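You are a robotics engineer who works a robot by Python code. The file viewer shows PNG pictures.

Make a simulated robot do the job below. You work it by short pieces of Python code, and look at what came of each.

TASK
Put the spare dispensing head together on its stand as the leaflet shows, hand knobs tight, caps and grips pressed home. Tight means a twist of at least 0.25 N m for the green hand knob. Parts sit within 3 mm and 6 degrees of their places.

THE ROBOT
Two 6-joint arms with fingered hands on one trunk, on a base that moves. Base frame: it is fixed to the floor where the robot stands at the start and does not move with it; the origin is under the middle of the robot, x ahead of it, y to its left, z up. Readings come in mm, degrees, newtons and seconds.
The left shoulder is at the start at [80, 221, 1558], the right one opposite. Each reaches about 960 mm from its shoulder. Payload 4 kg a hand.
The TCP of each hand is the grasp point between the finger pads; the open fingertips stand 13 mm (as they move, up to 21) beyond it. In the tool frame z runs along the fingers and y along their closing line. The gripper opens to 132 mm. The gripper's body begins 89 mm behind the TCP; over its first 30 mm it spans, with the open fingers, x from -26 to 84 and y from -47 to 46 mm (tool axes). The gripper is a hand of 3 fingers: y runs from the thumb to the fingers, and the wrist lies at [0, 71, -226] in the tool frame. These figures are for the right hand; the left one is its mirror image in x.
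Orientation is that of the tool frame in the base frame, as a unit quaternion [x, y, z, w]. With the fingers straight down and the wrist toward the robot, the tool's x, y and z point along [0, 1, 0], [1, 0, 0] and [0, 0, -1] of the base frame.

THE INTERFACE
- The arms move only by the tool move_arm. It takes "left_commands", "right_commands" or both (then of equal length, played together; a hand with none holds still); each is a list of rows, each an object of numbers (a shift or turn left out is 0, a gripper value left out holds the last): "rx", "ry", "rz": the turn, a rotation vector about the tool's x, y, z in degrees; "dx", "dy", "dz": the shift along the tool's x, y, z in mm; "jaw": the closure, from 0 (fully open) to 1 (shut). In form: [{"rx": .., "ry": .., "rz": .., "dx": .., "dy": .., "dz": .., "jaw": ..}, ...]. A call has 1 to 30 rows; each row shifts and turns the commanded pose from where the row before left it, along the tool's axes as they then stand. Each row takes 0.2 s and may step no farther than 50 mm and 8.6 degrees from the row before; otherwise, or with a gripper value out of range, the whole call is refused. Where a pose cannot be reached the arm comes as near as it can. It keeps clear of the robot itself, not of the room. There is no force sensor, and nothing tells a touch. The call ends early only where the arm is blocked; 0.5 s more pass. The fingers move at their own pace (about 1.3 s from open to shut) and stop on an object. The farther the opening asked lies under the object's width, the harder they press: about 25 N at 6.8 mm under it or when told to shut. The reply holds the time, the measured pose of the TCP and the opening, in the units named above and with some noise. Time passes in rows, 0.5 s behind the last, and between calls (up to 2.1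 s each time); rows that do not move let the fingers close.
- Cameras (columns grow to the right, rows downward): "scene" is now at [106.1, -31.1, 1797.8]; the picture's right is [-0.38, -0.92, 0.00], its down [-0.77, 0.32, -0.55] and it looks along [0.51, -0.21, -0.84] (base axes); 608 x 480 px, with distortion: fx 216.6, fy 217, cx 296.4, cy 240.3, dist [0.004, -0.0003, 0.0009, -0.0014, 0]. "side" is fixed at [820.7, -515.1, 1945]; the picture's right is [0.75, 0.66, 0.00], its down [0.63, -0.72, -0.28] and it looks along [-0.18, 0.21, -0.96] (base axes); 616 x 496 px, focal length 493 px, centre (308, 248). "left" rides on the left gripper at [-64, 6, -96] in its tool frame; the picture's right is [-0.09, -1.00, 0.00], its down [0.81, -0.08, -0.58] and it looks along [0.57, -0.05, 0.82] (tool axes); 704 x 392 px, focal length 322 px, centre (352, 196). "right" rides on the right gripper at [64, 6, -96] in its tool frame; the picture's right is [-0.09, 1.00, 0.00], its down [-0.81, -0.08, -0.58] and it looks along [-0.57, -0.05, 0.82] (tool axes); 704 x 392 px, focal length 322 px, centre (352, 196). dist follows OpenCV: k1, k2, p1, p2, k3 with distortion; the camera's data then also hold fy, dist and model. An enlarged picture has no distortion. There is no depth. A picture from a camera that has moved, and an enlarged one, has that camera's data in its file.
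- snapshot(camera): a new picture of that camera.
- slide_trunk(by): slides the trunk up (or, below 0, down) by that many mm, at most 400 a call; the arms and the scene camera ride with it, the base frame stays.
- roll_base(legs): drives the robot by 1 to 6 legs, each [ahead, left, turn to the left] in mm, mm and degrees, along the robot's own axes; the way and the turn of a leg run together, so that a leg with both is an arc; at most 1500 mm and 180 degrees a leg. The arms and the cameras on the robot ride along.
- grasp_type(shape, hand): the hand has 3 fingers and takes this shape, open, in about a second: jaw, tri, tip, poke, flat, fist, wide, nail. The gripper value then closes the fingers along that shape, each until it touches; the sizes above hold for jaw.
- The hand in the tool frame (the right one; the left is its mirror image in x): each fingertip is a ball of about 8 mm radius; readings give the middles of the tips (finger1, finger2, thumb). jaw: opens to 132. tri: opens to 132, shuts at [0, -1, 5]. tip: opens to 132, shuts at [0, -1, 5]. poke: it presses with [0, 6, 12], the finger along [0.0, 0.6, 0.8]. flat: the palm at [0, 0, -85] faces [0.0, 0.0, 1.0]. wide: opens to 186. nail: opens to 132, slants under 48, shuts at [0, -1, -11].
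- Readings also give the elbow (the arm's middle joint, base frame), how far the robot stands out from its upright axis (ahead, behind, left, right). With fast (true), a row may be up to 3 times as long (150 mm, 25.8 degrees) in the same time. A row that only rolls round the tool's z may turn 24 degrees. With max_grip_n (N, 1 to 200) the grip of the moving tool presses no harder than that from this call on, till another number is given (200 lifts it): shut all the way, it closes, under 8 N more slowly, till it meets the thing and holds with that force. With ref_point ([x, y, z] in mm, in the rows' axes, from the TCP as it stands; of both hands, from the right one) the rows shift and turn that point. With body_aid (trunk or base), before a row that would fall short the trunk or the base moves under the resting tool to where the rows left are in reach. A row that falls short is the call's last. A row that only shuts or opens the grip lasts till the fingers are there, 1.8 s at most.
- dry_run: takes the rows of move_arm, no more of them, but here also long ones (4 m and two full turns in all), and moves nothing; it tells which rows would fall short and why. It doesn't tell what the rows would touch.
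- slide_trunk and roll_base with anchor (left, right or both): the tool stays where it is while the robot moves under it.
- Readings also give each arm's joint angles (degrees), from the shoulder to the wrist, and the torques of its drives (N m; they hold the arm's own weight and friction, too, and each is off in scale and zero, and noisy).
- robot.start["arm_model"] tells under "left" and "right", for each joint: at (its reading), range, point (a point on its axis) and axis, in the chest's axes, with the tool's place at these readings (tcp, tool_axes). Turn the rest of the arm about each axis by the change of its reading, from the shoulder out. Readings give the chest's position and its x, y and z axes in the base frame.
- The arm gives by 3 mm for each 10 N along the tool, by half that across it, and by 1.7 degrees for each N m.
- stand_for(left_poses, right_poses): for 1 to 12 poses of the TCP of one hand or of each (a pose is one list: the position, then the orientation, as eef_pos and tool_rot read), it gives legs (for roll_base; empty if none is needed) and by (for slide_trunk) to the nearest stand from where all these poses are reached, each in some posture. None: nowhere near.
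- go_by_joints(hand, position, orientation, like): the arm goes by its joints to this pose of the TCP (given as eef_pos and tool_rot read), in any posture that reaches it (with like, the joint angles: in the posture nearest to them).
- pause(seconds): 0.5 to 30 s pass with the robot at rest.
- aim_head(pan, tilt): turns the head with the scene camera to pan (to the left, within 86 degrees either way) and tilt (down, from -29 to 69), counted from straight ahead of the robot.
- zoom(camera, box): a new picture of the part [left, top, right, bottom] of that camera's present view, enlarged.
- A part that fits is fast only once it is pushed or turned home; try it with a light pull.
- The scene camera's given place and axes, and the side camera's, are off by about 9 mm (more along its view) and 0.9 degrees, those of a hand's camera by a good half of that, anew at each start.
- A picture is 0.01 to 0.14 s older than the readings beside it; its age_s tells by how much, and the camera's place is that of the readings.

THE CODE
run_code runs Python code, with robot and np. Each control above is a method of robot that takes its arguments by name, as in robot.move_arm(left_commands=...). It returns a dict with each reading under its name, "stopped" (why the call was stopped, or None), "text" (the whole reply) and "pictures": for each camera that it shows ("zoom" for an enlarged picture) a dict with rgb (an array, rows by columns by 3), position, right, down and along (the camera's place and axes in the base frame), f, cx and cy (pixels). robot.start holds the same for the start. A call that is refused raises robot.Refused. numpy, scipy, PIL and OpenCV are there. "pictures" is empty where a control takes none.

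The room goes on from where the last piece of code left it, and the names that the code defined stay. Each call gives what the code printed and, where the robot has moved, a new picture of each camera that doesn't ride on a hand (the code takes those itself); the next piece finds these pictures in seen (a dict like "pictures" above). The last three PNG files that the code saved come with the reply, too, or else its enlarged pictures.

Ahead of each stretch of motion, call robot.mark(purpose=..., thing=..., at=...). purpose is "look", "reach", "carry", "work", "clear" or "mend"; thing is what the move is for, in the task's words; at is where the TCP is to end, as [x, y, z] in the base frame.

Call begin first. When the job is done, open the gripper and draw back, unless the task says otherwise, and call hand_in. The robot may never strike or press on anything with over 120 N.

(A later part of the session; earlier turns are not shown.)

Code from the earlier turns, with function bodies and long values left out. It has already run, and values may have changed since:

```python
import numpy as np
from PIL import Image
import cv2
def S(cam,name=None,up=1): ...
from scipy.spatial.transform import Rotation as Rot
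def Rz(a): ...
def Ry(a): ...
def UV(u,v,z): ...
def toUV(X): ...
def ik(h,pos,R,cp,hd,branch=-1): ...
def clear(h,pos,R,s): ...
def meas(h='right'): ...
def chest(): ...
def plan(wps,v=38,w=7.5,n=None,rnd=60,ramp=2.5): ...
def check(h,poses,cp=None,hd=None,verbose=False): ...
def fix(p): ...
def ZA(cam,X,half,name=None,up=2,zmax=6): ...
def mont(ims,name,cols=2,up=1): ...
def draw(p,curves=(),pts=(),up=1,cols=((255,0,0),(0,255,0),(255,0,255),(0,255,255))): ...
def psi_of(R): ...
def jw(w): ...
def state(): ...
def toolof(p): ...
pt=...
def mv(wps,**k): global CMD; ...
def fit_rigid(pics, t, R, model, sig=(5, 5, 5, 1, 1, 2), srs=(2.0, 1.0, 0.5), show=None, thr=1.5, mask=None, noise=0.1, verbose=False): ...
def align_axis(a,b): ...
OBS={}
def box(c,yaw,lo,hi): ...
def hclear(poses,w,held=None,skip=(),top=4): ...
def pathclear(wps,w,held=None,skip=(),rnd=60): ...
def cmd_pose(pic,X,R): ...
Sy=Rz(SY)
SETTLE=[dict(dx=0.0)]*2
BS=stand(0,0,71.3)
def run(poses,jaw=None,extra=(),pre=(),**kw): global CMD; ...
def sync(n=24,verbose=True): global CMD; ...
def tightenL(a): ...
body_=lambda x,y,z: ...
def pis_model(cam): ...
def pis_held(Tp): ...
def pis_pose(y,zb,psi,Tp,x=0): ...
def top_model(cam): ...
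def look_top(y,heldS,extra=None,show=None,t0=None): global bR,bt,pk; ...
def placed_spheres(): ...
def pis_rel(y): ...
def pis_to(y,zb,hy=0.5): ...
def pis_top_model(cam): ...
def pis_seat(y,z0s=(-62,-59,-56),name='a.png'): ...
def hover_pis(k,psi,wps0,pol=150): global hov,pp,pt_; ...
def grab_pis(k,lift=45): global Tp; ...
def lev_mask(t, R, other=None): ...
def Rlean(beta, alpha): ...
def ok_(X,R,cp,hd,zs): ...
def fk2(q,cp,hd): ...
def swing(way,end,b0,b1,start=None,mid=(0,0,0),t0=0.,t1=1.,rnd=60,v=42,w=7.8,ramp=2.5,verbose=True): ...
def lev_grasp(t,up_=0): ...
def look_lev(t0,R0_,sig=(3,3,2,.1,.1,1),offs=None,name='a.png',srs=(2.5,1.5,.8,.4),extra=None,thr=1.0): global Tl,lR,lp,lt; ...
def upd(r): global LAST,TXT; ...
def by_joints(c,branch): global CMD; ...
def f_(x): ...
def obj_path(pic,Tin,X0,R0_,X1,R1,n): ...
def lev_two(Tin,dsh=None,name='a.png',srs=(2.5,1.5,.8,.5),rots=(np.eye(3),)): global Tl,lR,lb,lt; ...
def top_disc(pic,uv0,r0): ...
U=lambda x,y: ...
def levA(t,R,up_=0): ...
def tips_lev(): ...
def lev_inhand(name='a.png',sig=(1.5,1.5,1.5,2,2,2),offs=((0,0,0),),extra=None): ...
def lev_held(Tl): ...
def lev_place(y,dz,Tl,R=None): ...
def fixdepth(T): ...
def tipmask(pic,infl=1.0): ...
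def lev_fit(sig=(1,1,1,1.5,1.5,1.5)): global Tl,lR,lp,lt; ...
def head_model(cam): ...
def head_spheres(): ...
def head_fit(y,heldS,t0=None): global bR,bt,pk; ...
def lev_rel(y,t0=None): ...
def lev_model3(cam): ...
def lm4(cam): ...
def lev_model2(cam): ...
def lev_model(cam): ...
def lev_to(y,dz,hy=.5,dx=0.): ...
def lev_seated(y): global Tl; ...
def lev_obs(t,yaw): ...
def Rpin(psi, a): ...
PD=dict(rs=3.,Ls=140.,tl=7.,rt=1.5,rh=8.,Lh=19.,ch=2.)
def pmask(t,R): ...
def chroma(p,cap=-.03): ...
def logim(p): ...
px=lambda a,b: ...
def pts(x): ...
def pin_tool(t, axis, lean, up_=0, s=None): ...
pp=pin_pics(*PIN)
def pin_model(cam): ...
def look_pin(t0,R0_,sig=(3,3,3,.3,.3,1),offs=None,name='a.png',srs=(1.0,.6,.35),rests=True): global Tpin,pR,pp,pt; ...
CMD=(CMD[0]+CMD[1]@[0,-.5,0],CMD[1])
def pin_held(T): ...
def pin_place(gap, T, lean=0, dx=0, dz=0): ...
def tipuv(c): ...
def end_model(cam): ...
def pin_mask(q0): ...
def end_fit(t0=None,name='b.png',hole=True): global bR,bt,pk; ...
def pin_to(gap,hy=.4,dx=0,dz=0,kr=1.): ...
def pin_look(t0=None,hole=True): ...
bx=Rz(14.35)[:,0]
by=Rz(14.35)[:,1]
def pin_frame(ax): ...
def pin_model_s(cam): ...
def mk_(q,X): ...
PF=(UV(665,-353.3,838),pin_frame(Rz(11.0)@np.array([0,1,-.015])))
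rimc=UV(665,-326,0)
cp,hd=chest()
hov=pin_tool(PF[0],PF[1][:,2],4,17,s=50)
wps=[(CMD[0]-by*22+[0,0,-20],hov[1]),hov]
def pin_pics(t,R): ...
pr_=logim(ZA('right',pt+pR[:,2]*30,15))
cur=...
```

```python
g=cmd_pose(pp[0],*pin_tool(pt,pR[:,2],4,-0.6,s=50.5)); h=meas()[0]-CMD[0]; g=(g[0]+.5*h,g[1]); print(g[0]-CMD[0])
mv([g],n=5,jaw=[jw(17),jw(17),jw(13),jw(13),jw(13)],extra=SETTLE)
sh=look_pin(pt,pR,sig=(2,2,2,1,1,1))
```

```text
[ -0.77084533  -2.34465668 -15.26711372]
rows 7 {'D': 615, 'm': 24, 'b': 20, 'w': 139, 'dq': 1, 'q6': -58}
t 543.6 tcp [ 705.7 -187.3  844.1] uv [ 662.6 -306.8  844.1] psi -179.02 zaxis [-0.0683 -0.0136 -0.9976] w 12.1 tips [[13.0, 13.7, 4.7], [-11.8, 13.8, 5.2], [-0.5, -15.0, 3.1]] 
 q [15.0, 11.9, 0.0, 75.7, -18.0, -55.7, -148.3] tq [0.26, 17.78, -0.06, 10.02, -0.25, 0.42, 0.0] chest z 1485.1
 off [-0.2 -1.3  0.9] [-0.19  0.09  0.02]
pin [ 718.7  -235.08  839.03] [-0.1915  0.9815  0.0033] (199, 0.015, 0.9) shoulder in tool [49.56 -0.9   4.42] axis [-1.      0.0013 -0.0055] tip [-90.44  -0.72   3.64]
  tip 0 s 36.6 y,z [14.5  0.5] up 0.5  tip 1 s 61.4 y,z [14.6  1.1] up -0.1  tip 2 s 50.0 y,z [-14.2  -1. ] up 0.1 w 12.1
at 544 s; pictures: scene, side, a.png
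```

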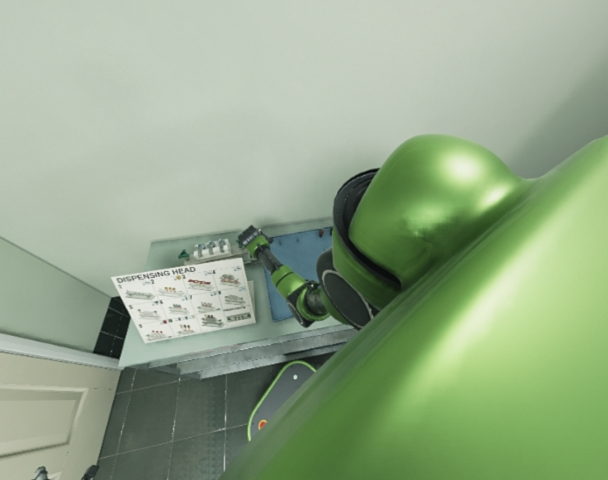

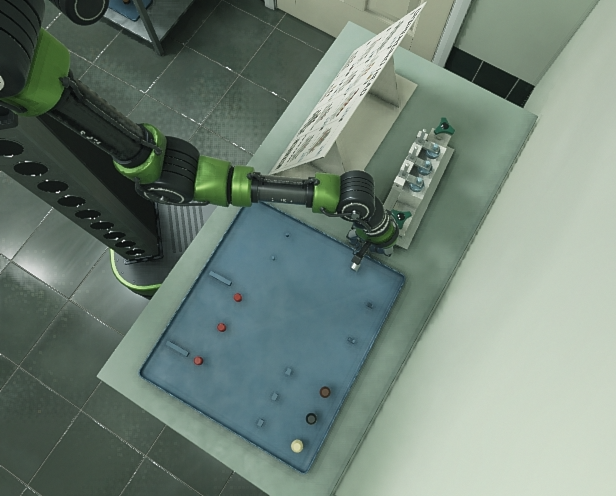

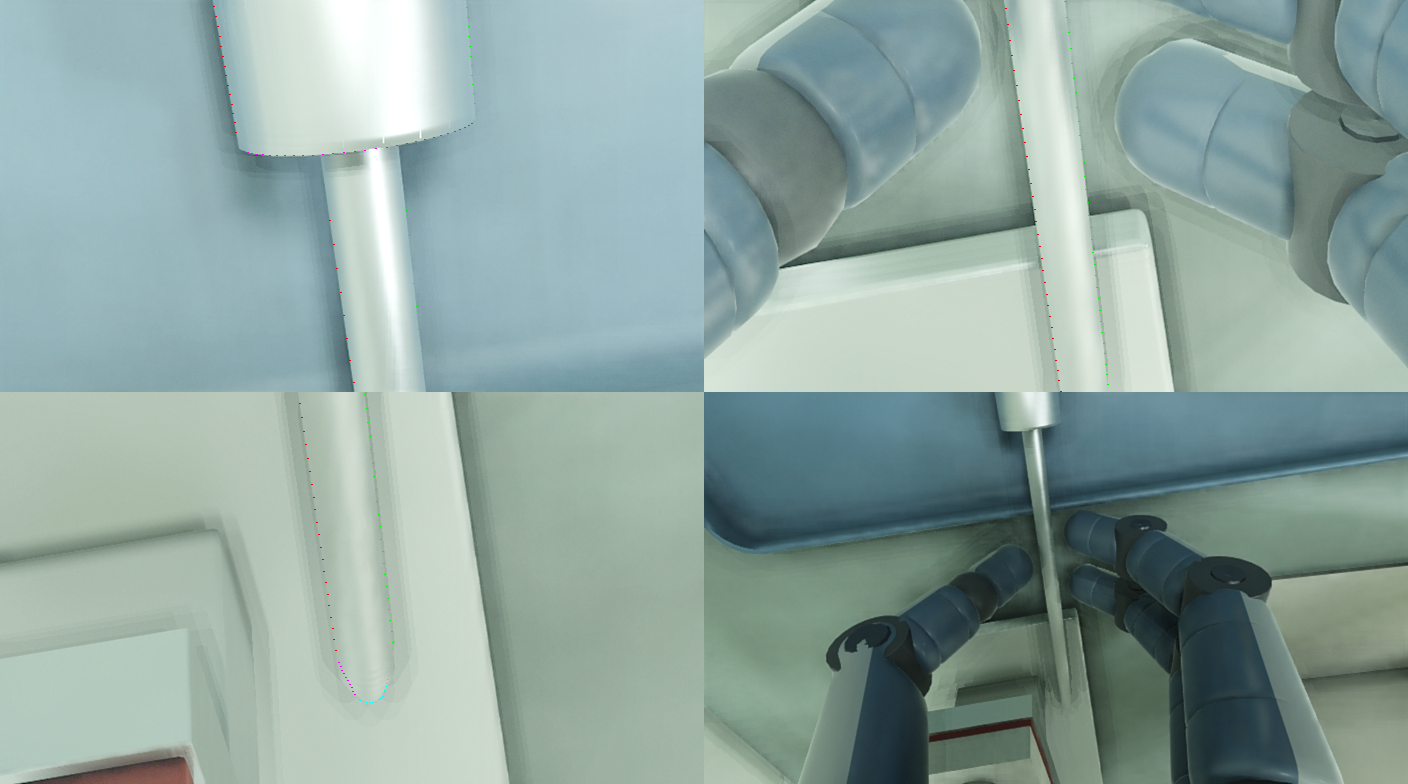

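```python
run([(CMD[0]+pR[:,2]*.4+[0,0,-1.1],CMD[1])],jaw=[jw(9.5)],extra=[dict(dx=0.),dict(jaw=jw(2))],max_grip_n=6)
sh=look_pin(pt,pR,sig=(2,2,2,1,1,1))
print(TXT[:300])
```

```text
rows 3 {'D': 616, 'm': 24, 'b': 24, 'w': 141, 'dq': 0, 'q6': -55}
t 545.0 tcp [ 705.8 -187.2  844.2] uv [ 662.7 -306.7  844.2] psi -179.02 zaxis [-0.0683 -0.0136 -0.9976] w 1.9 tips [[13.0, 7.7, 4.3], [-12.3, 7.4, 5.0], [0.2, -9.6, 3.6]] 
 q [15.0, 11.9, 0.0, 75.7, -18.0, -55.7, -148.3] tq [0.3, 17.14, -0.16, 9.84, -0.23, 0.44, -0.02] chest z 1485.1
 off [-0.  -1.6  2.1] [-0.19  0.09  0.02]
pin [ 717.59 -229.32  832.2 ] [-0.1875  0.982   0.0249] (100, 0.12, 0.82) shoulder in tool [43.77 -1.24 11.33] axis [-0.9996 -0.0013 -0.0272] tip [-96.18  -1.42   7.52]
  tip 0 s 30.9 y,z [ 9.  -6.2] up 6.8  tip 1 s 56.2 y,z [ 8.7 -4.8] up 5.4  tip 2 s 43.8 y,z [-8.3 -6.5] up 6.0 w 1.9
time: 545.0
left_eef_pos: [-2.7, 201.3, 927.7]
left_tool_rot: [0.186, 0.905, 0.375, 0.077]
left_width: 131.7
left_shape: jaw
left_fingertips: [[-11.8, 73.2, 4.5], [11.4, 73.5, 4.8], [0.8, -74.8, 4.2]]
left_joint angles: [35.7, -12.9, 0.0, 113.6, 1.9, -95.8, -20.4]
left_joint torques: [1.53, 8.91, 0.
at 545 s; pictures: scene, side, a.png
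```

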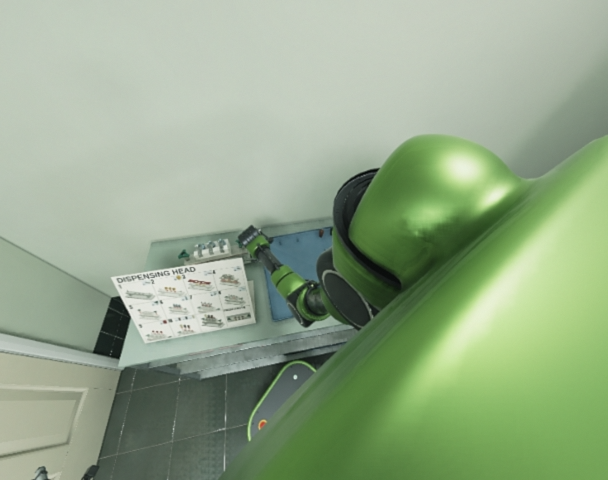

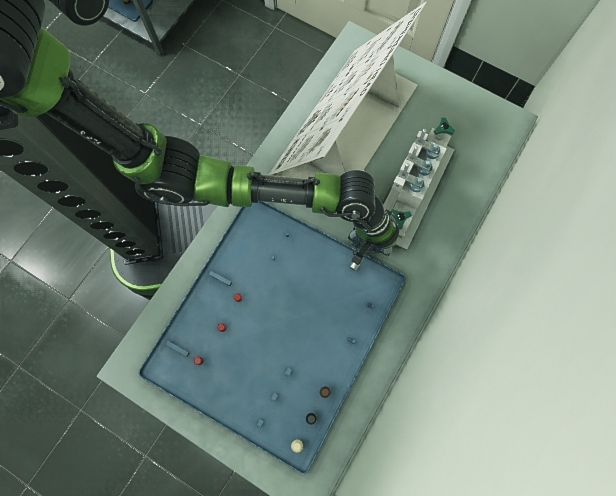

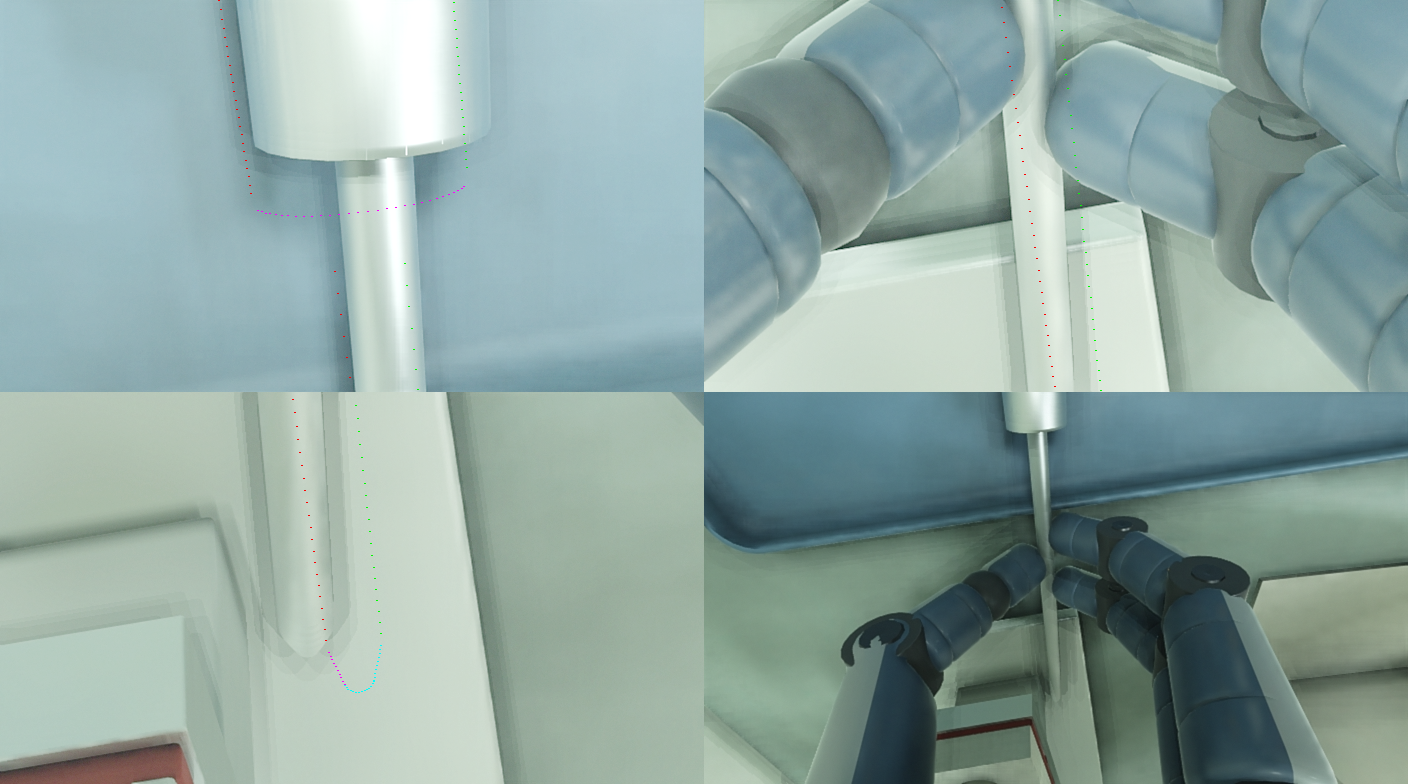

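```python
def look_pin2(T0,yaws=(0,-2,2,-4,4),pits=(0,-2,2),gs=50,name='a.png'):
    global pp,pt,pR,Tpin
    p=S('right');p['cam']='right';t,R=toolof(p); t0=t+R@T0[0]; R0_=R@T0[1]; pp=[logim(x) for x in pin_pics(t0,R0_)]; tm=tipmask(pp[0]); best=None
    for y in yaws:
        for pi_ in pits:
            M=Rz(y)@R0_@Rot.from_euler('Y',pi_,degrees=True).as_matrix(); G=t0+R0_[:,2]*gs
            a,b,m=fit_rigid(pp,G-M[:,2]*gs,M,pin_model,sig=(1.5,1.5,1.5,2,2,2),srs=(1.2,.6,.35),mask=tm,thr=.7); sc=m[0]*m[2]/(1+10*m[1])
            if best is None or sc>best[0]: best=(sc,a,b)
    return look_pin(best[1],best[2],sig=(1.5,1.5,1.5,2,2,2),offs=[(0,0,0)],srs=(.6,.35),name=name)
T0=(np.array([49.56,-.9,4.42]),Tpin[1]); T0=(T0[0],align_axis(T0[1][:,2],np.array([-1,.0013,-.0055]))@T0[1])
sh=look_pin2(T0)
```

```text
pin [ 717.1  -234.95  840.26] [-0.1534  0.9878 -0.0258] (149, 0.073, 0.8) shoulder in tool [49.22  0.86  3.4 ] axis [-0.999  -0.0392  0.0209] tip [-90.64  -4.64   6.33]
  tip 0 s 35.9 y,z [8.3 0.1] up 0.4  tip 1 s 61.2 y,z [8.9 0.3] up 0.3  tip 2 s 49.4 y,z [-8.5 -0.8] up 0.3 w 1.9
at 545 s; pictures: a.png
```

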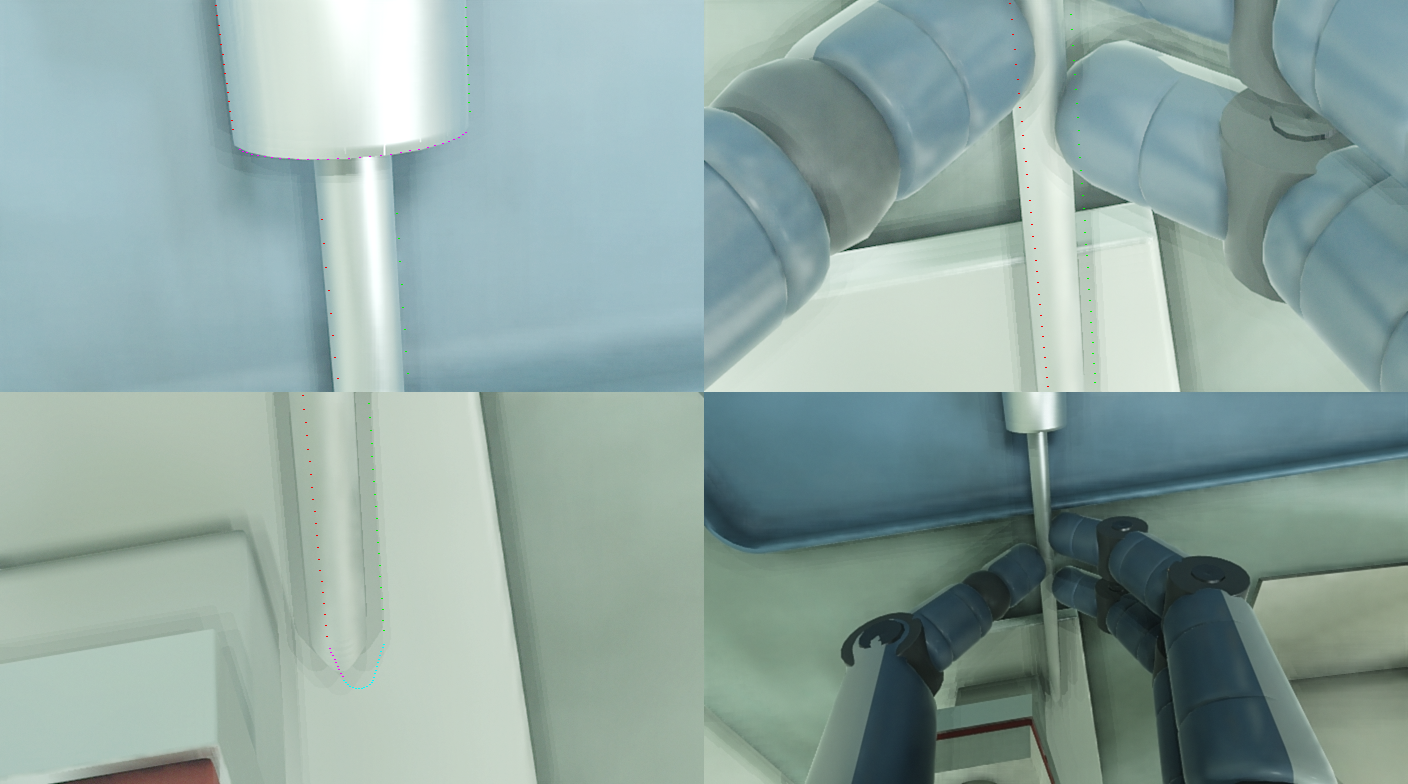

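```python
q=fix(pp[2]); 
def pin_from_tip(q,uv,sho):
    d=q['along']+q['right']*(uv[0]-q['cx'])/q['f']+q['down']*(uv[1]-q['cy'])/q['f']; d/=np.linalg.norm(d); o=q['position']-sho
    b=o@d; s=-b+np.sqrt(b*b-(o@o-139**2)); return pin_frame(o+s*d)
M=pin_from_tip(q,(345,270),pt)
sh=look_pin(pt,M,sig=(1,1,1,.5,.5,.5),offs=[(0,0,0)],srs=(.5,.35))
```

```text
pin [ 717.17 -234.97  840.1 ] [-0.1413  0.9893 -0.0357] (174, 0.031, 0.97) shoulder in tool [49.26  0.78  3.56] axis [-0.9982 -0.0521  0.03  ] tip [-90.49  -6.51   7.76]
  tip 0 s 35.9 y,z [ 8.8 -0.3] up 0.9  tip 1 s 61.1 y,z [ 9.8 -0.4] up 1.1  tip 2 s 49.5 y,z [-7.8 -1.4] up 0.9 w 1.9
at 545 s; pictures: a.png
```

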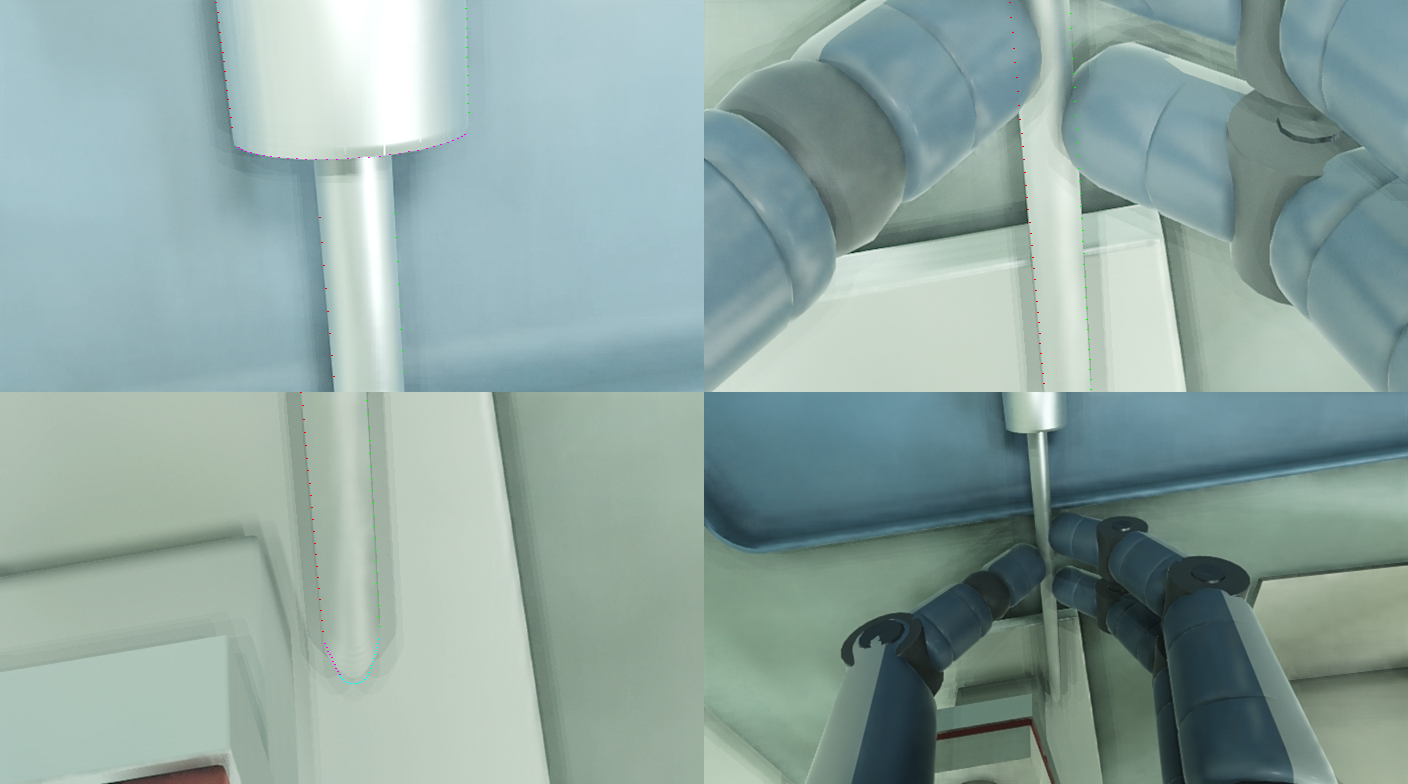

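```python
a_=np.array([-0.19,0.982,0])
c0=CMD
run([(c0[0]+a_*1.5,c0[1]),(c0[0]+a_*3+[0,0,-0.3],c0[1])],pre=[dict(jaw=jw(11))],extra=SETTLE)
sync(40)
sh=look_pin2(T0,yaws=(0,-2,-3.2),pits=(0,-2,2))
```

```text
rows 5 {'D': 617, 'm': 24, 'b': 22, 'w': 141, 'dq': 0, 'q6': -55}
t 546.8 tcp [ 705.8 -182.1  842.5] uv [ 663.6 -301.7  842.5] psi -179.02 zaxis [-0.0683 -0.0136 -0.9976] w 11.8 tips [[11.6, 13.2, 5.1], [-11.9, 12.2, 5.0], [-0.2, -13.4, 4.4]] 
 q [14.6, 12.2, 0.0, 75.1, -18.3, -55.5, -147.8] tq [0.12, 17.1, -0.12, 10.17, -0.25, 0.41, -0.02] chest z 1485.1
 off [0.5 0.6 0.7] [-0.19  0.09  0.02]
sync n 40 rms 0.97 drift [-0.12 -0.14  0.27] [ 0.11 -0.08  0.06] meas-cmd [ 0.65  0.69  0.42 -0.31  0.18 -0.03]
pin [ 715.53 -231.29  838.72] [-0.1622  0.9867 -0.0135] (178, 0.024, 0.86) shoulder in tool [49.46  0.1   3.2 ] axis [-0.9995 -0.0295  0.0098] tip [-90.48  -4.03   4.58]
  tip 0 s 37.5 y,z [14.2  1.5] up -0.5  tip 1 s 61.0 y,z [13.9  1.2] up -0.2  tip 2 s 50.0 y,z [-12.    0.7] up -1.5 w 11.8
at 547 s; pictures: scene, side, a.png
```

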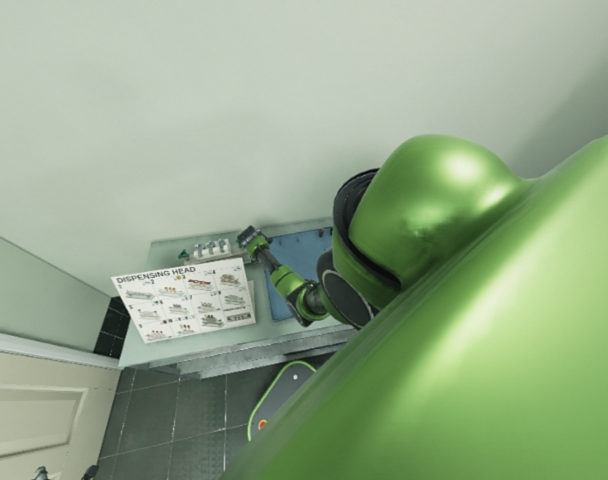

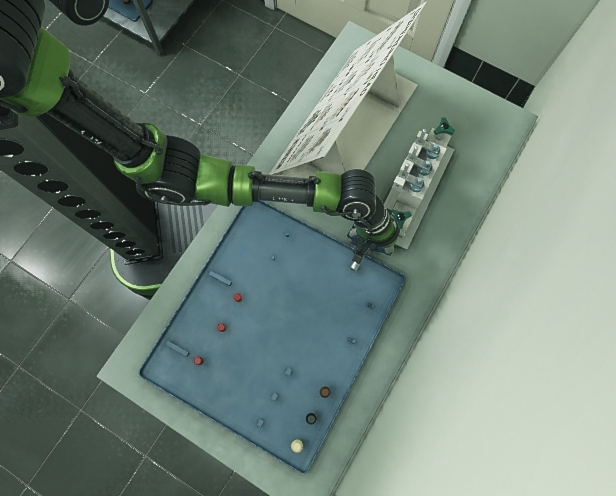

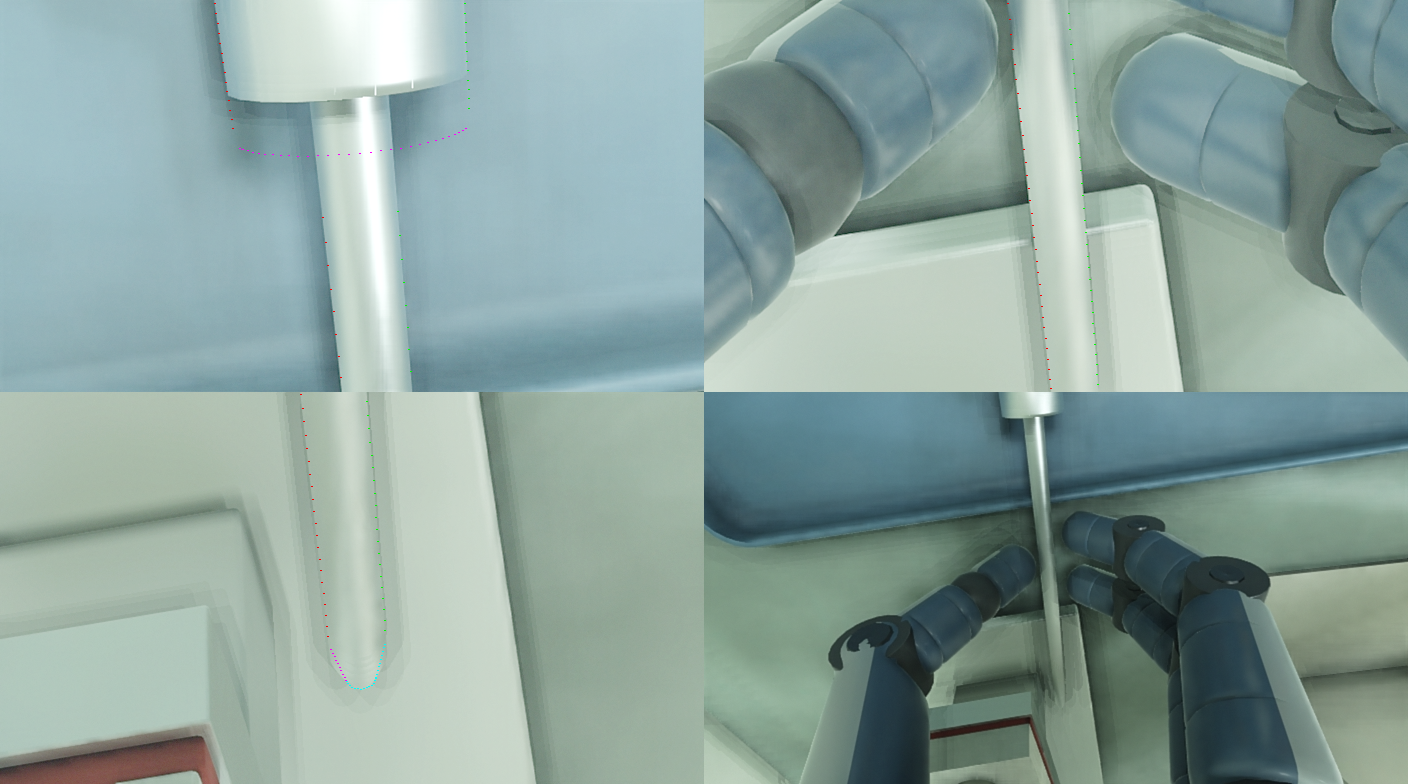

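```python
T1=(Tpin[0]+[3.6,0,0],align_axis(Tpin[1][:,2],np.array([-1,-.03,-.008]))@Tpin[1])
sh=look_pin2(T1,yaws=(0,),pits=(0,-1,1))
```

```text
pin [ 716.06 -234.54  838.55] [-0.1621  0.9868  0.0037] (187, 0.024, 0.93) shoulder in tool [52.75  0.18  3.39] axis [-0.9996 -0.0284 -0.0074] tip [-87.19  -3.8    2.36]
  tip 0 s 40.7 y,z [14.2  2. ] up -1.0  tip 1 s 64.3 y,z [13.8  2.1] up -1.1  tip 2 s 53.3 y,z [-12.1   1.4] up -2.2 w 11.8
at 547 s; pictures: a.png
```

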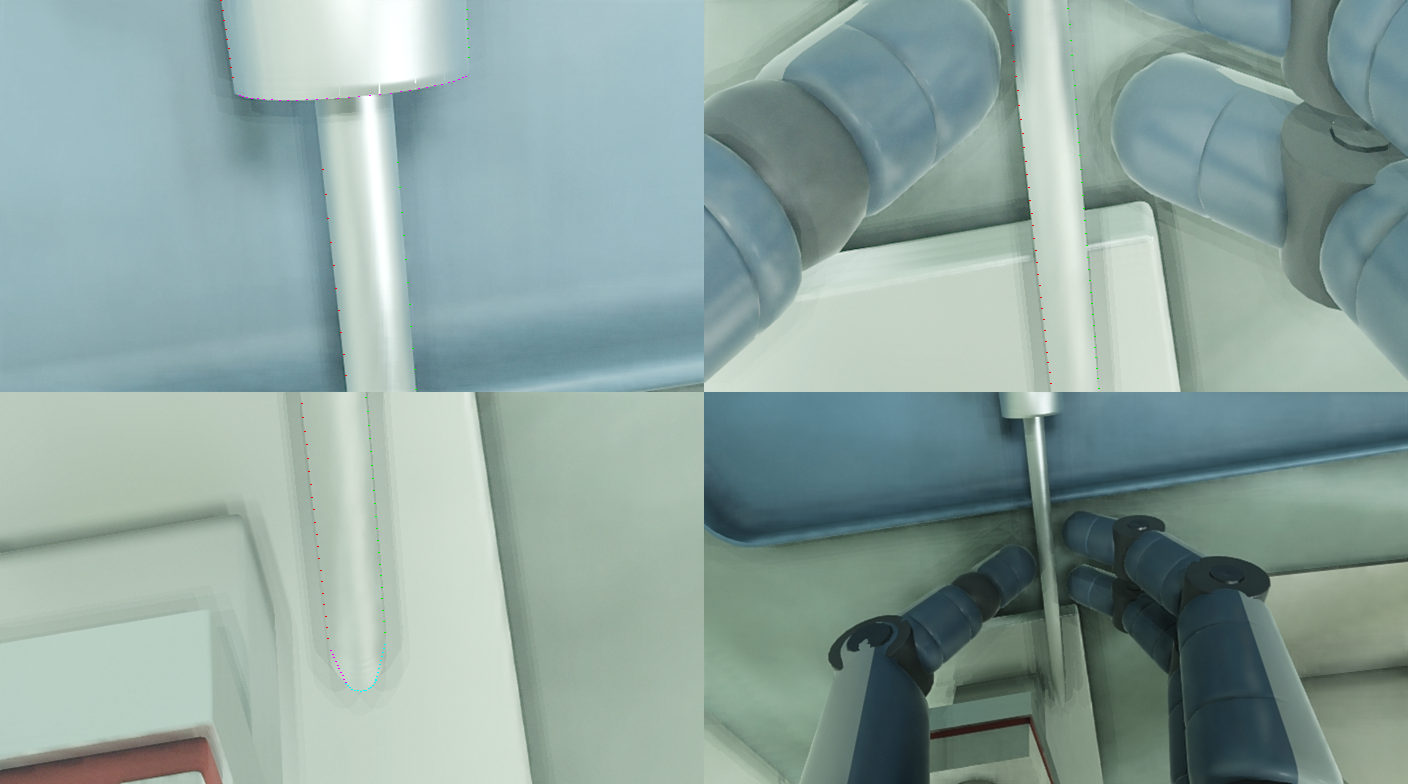

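```python
T1=Tpin
upd(robot.move_arm(right_commands=[dict(jaw=jw(2))],max_grip_n=6)); state()
sh=look_pin2(T1,yaws=(0,-1.5,1.5),pits=(0,-2,2),gs=53)
```

```text
t 547.9 tcp [ 705.7 -182.3  842.2] uv [ 663.4 -301.8  842.2] psi -179.02 zaxis [-0.0683 -0.0136 -0.9976] w 4.5 tips [[12.6, 8.9, 4.9], [-12.0, 9.1, 5.2], [-0.5, -10.2, 2.8]] 
 q [14.6, 12.2, 0.0, 75.1, -18.3, -55.5, -147.8] tq [0.34, 17.38, -0.16, 10.35, -0.25, 0.47, -0.01] chest z 1485.1
pin [ 716.52 -234.56  837.89] [-0.1813  0.9829  0.0332] (178, 0.021, 0.85) shoulder in tool [52.66 -0.38  3.7 ] axis [-0.9994 -0.0068 -0.0354] tip [-87.25  -1.34  -1.25]
  tip 0 s 39.9 y,z [9.6 2.6] up -1.9  tip 1 s 64.5 y,z [9.9 3.8] up -3.1  tip 2 s 53.2 y,z [-9.5  1. ] up -1.6 w 4.5
at 548 s; pictures: scene, side, a.png
```

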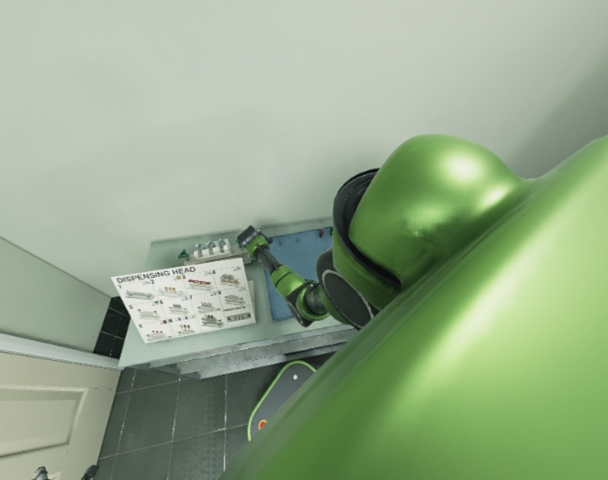

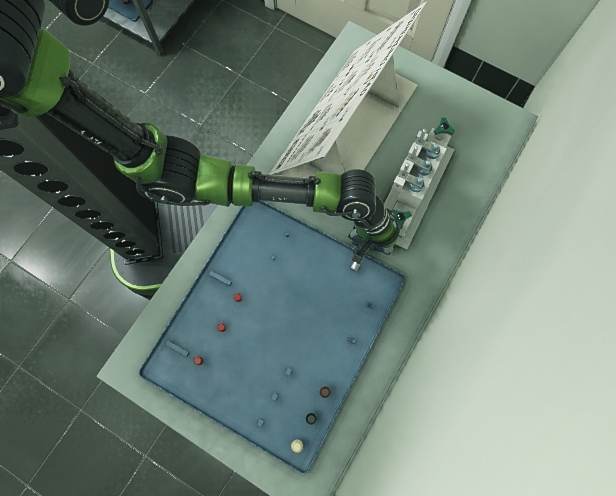

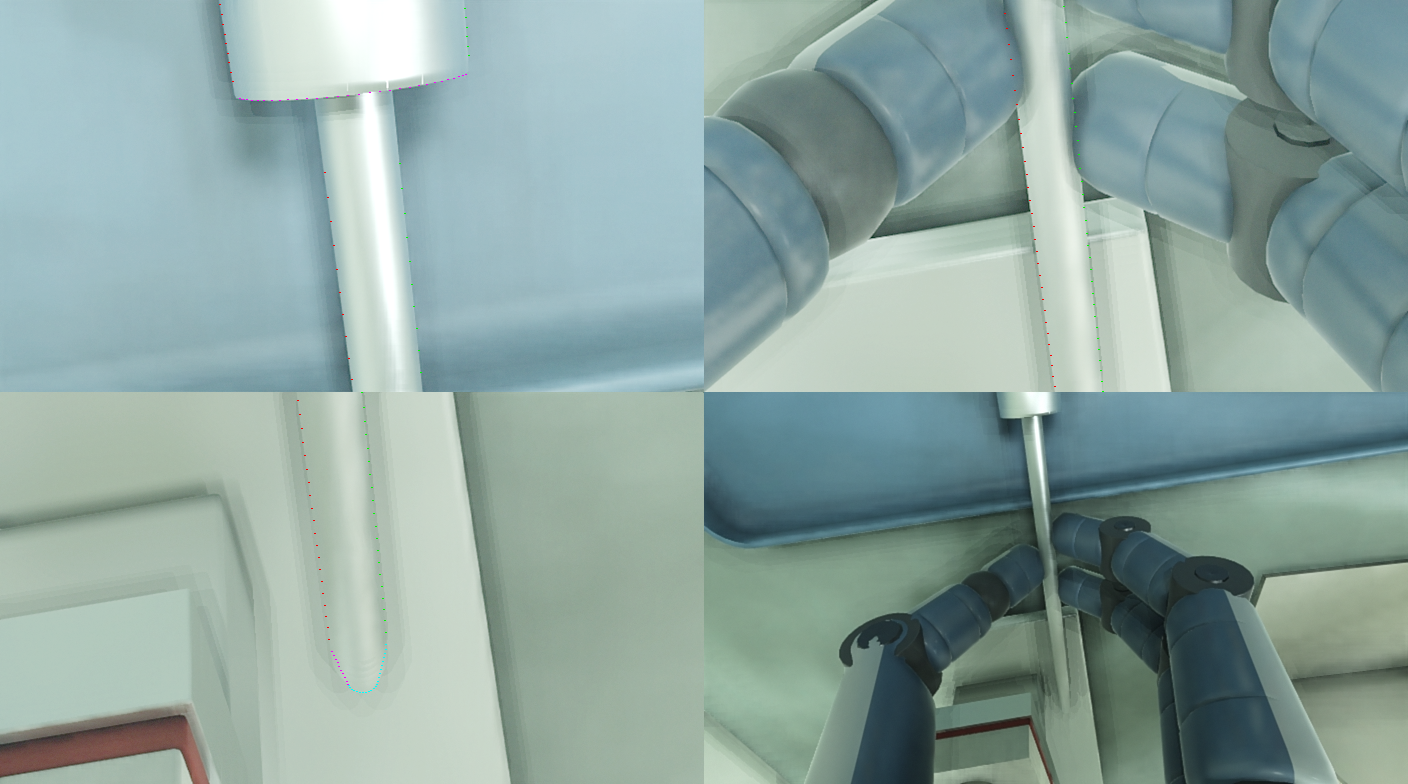

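```python
T1=Tpin
Rn=CMD[1]@Rot.from_euler('Y',2.5,degrees=True).as_matrix(); print((Rn@Tpin[1][:,2]).round(3),(CMD[1]@Tpin[1][:,2]).round(3))
mv([(CMD[0]+[0,0,8],Rn)],n=3,extra=SETTLE)
sh=look_pin2(T1,yaws=(0,),pits=(0,2,4,6,8),gs=53)
```

```text
[-0.185  0.983 -0.004] [-0.182  0.983  0.039]
rows 5 {'D': 616, 'm': 25, 'b': 14, 'w': 141, 'dq': 1, 'q6': -57}
t 549.0 tcp [ 704.7 -183.5  848. ] uv [ 662.2 -302.9  848. ] psi -179.27 zaxis [-0.063  -0.0542 -0.9965] w 3.6 tips [[12.6, 8.9, 4.9], [-12.0, 9.1, 5.2], [0.2, -10.4, 3.3]] 
 q [13.5, 12.6, 0.0, 75.6, -20.6, -57.8, -147.3] tq [-0.21, 18.47, -0.07, 10.14, -0.36, 0.34, 0.01] chest z 1485.1
 off [-0.5 -0.7 -2.1] [-0.19  0.34 -0.29]
pin [ 715.83 -235.31  844.48] [-0.186   0.9824  0.0187] (168, 0.029, 0.85) shoulder in tool [52.59 -0.59  5.47] axis [-0.9981 -0.0025 -0.0623] tip [-87.14  -0.94  -3.25]
  tip 0 s 39.9 y,z [9.6 1.9] up -1.2  tip 1 s 64.5 y,z [9.8 3.7] up -3.1  tip 2 s 52.4 y,z [-9.7  1.1] up -1.8 w 3.6
at 549 s; pictures: scene, side, a.png
```

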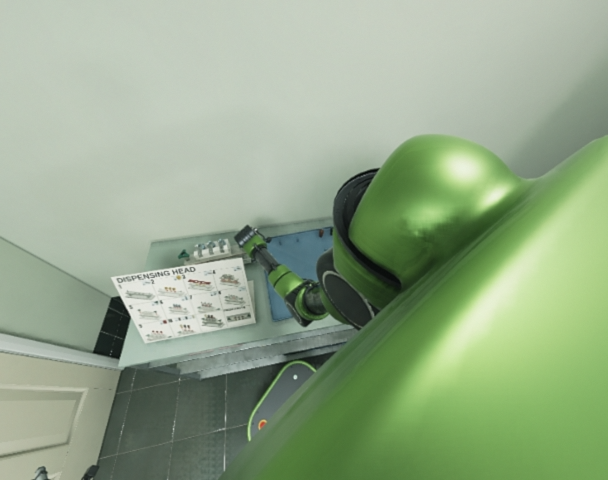

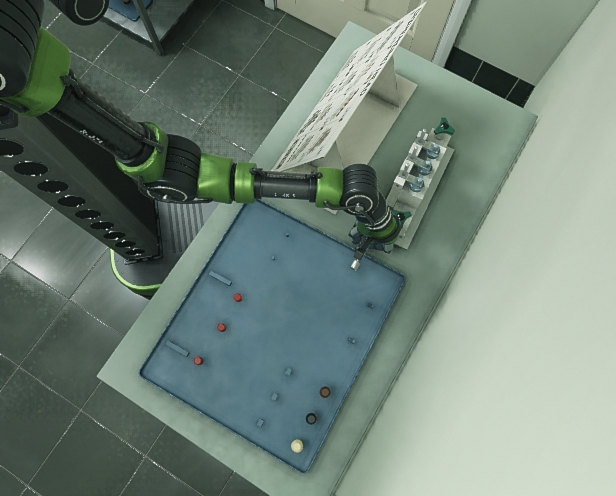

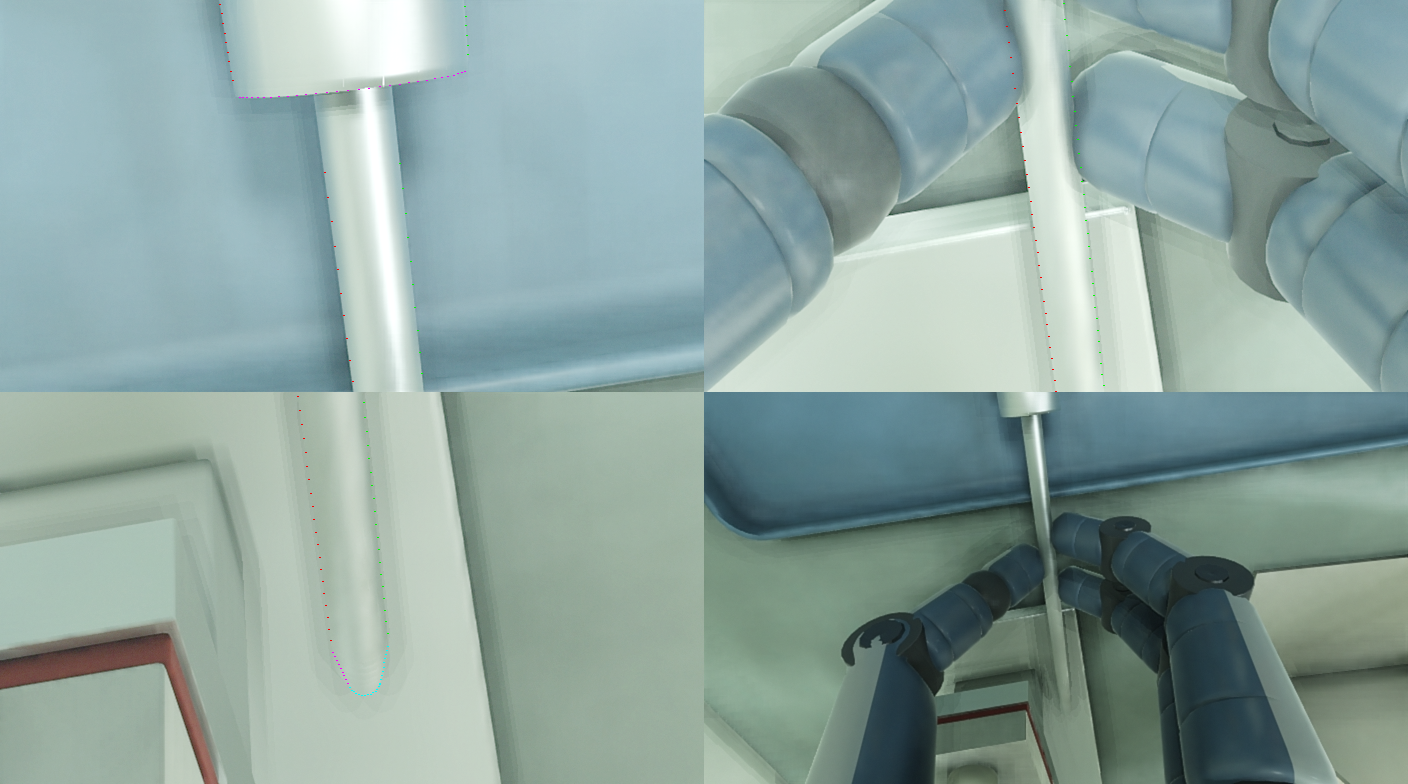

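```python
sync(40)
OBS.pop('pin'); H=pin_held(Tpin)
BOFF2=np.array([2.2,-1.,0.])
def pin_place(gap,T,lean=0,dx=0,dz=0):
    X=body_(-36+dx,-68-gap,11.1+dz)+Sy@BOFF2; R=pin_tool(X,by,lean)[1]; R=align_axis(R@T[1][:,2],by)@R
    return (X-R@(T[0]+T[1][:,2]*PD['Ls']),R)
hov=pin_place(9,Tpin,lean=3)
wps=[(CMD[0]+[0,0,60]-bx*4,CMD[1]),(hov[0]-by*12-bx*2,hov[1]),hov]
print(toUV(CMD[0]),toUV(hov[0]),pathclear(wps,5,held=H,rnd=25)); ps_=plan([CMD]+wps,20,5,None,25,2.5); print(len(ps_),check('right',ps_),hclear(ps_[2:],5,held=H))
```

```text
sync n 40 rms 0.97 drift [ 0.01  0.21 -0.08] [ 0.02  0.06 -0.02] meas-cmd [-0.46 -0.92 -2.   -0.22  0.29 -0.27]
[ 662.84557051 -302.02495721  850.00345409] [ 665.77146172 -288.9522073   960.45619089] [('stand', 4.7), ('tray', 6.3), ('body', 6.5), ('rim', 6.8)]
9 {'D': 612, 'm': 15, 'b': 14, 'w': 138, 'dq': 4, 'q6': -73} [('body', 6.5), ('knobR', 7.4), ('stand', 9.0), ('lR', 22.2)]
at 549 s; pictures: scene, side
```

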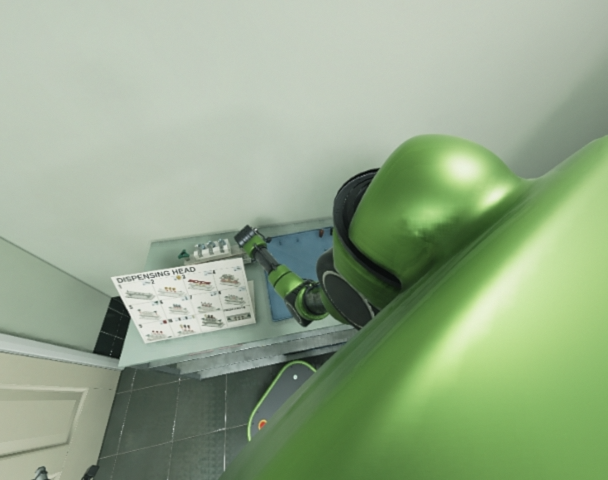

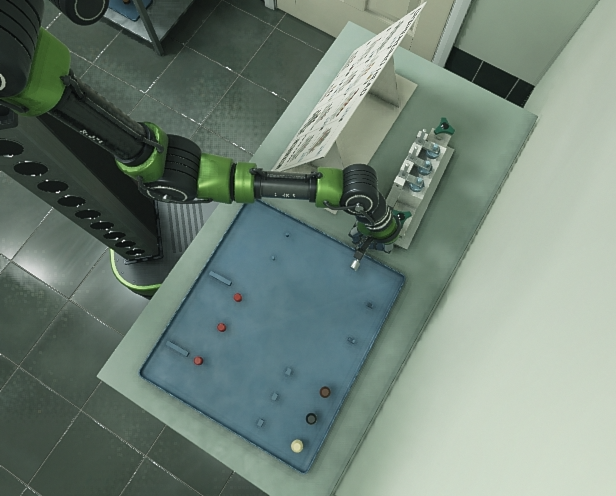

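```python
robot.mark(purpose='carry',thing='steel pin',at=[float(x) for x in hov[0]])
ps_=plan([CMD]+wps,15,4,None,25,3)
T1=Tpin
run(ps_,extra=SETTLE)
sync(40)
s1=look_pin2(T1,yaws=(0,),pits=(0,2,4,6),gs=53,name=None)
s2=end_fit(None,name=None); mont([s1[0],s1[2]]+s2,'a.png',2,1)
```

```text
rows 13 {'D': 613, 'm': 15, 'b': 14, 'w': 138, 'dq': 3, 'q6': -73}
t 551.7 tcp [ 706.5 -168.1  959.8] uv [ 666.7 -288.   959.8] psi -175.77 zaxis [-0.0361 -0.0757 -0.9965] w 3.4 tips [[12.6, 8.9, 4.9], [-12.0, 9.1, 5.2], [0.2, -10.4, 3.3]] 
 q [11.9, 13.8, 0.0, 92.3, -18.4, -73.7, -155.9] tq [0.14, 18.43, -0.16, 10.94, -0.3, 0.4, -0.01] chest z 1485.1
 off [ 0.7  1.1 -0.7] [-0.15  0.03 -0.28]
sync n 40 rms 0.97 drift [0.08 0.25 0.03] [-0.06 -0.09  0.06] meas-cmd [ 0.65  0.85 -0.69 -0.09  0.12 -0.34]
pin [ 721.44 -219.81  956.27] [-0.2465  0.9691  0.0077] (155, 0.019, 0.96) shoulder in tool [52.45 -0.66  6.47] axis [-0.9972 -0.0014 -0.0748] tip [-87.15  -0.85  -4.01]
  tip 0 s 39.8 y,z [9.6 1.4] up -0.9  tip 1 s 64.4 y,z [9.8 3.5] up -3.0  tip 2 s 52.4 y,z [-9.7  0.7] up -1.2 w 3.4
head [ 3.74 -2.3   1.64] [14.72  0.25  0.28] (329, 0.05, 0.94)
tip - hole [-0.14 -7.42 -2.37] axis dx,dz (deg) [0.45 0.19] shoulder [  -1.24 -147.41   -2.84]
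at 552 s; pictures: scene, side, a.png
```

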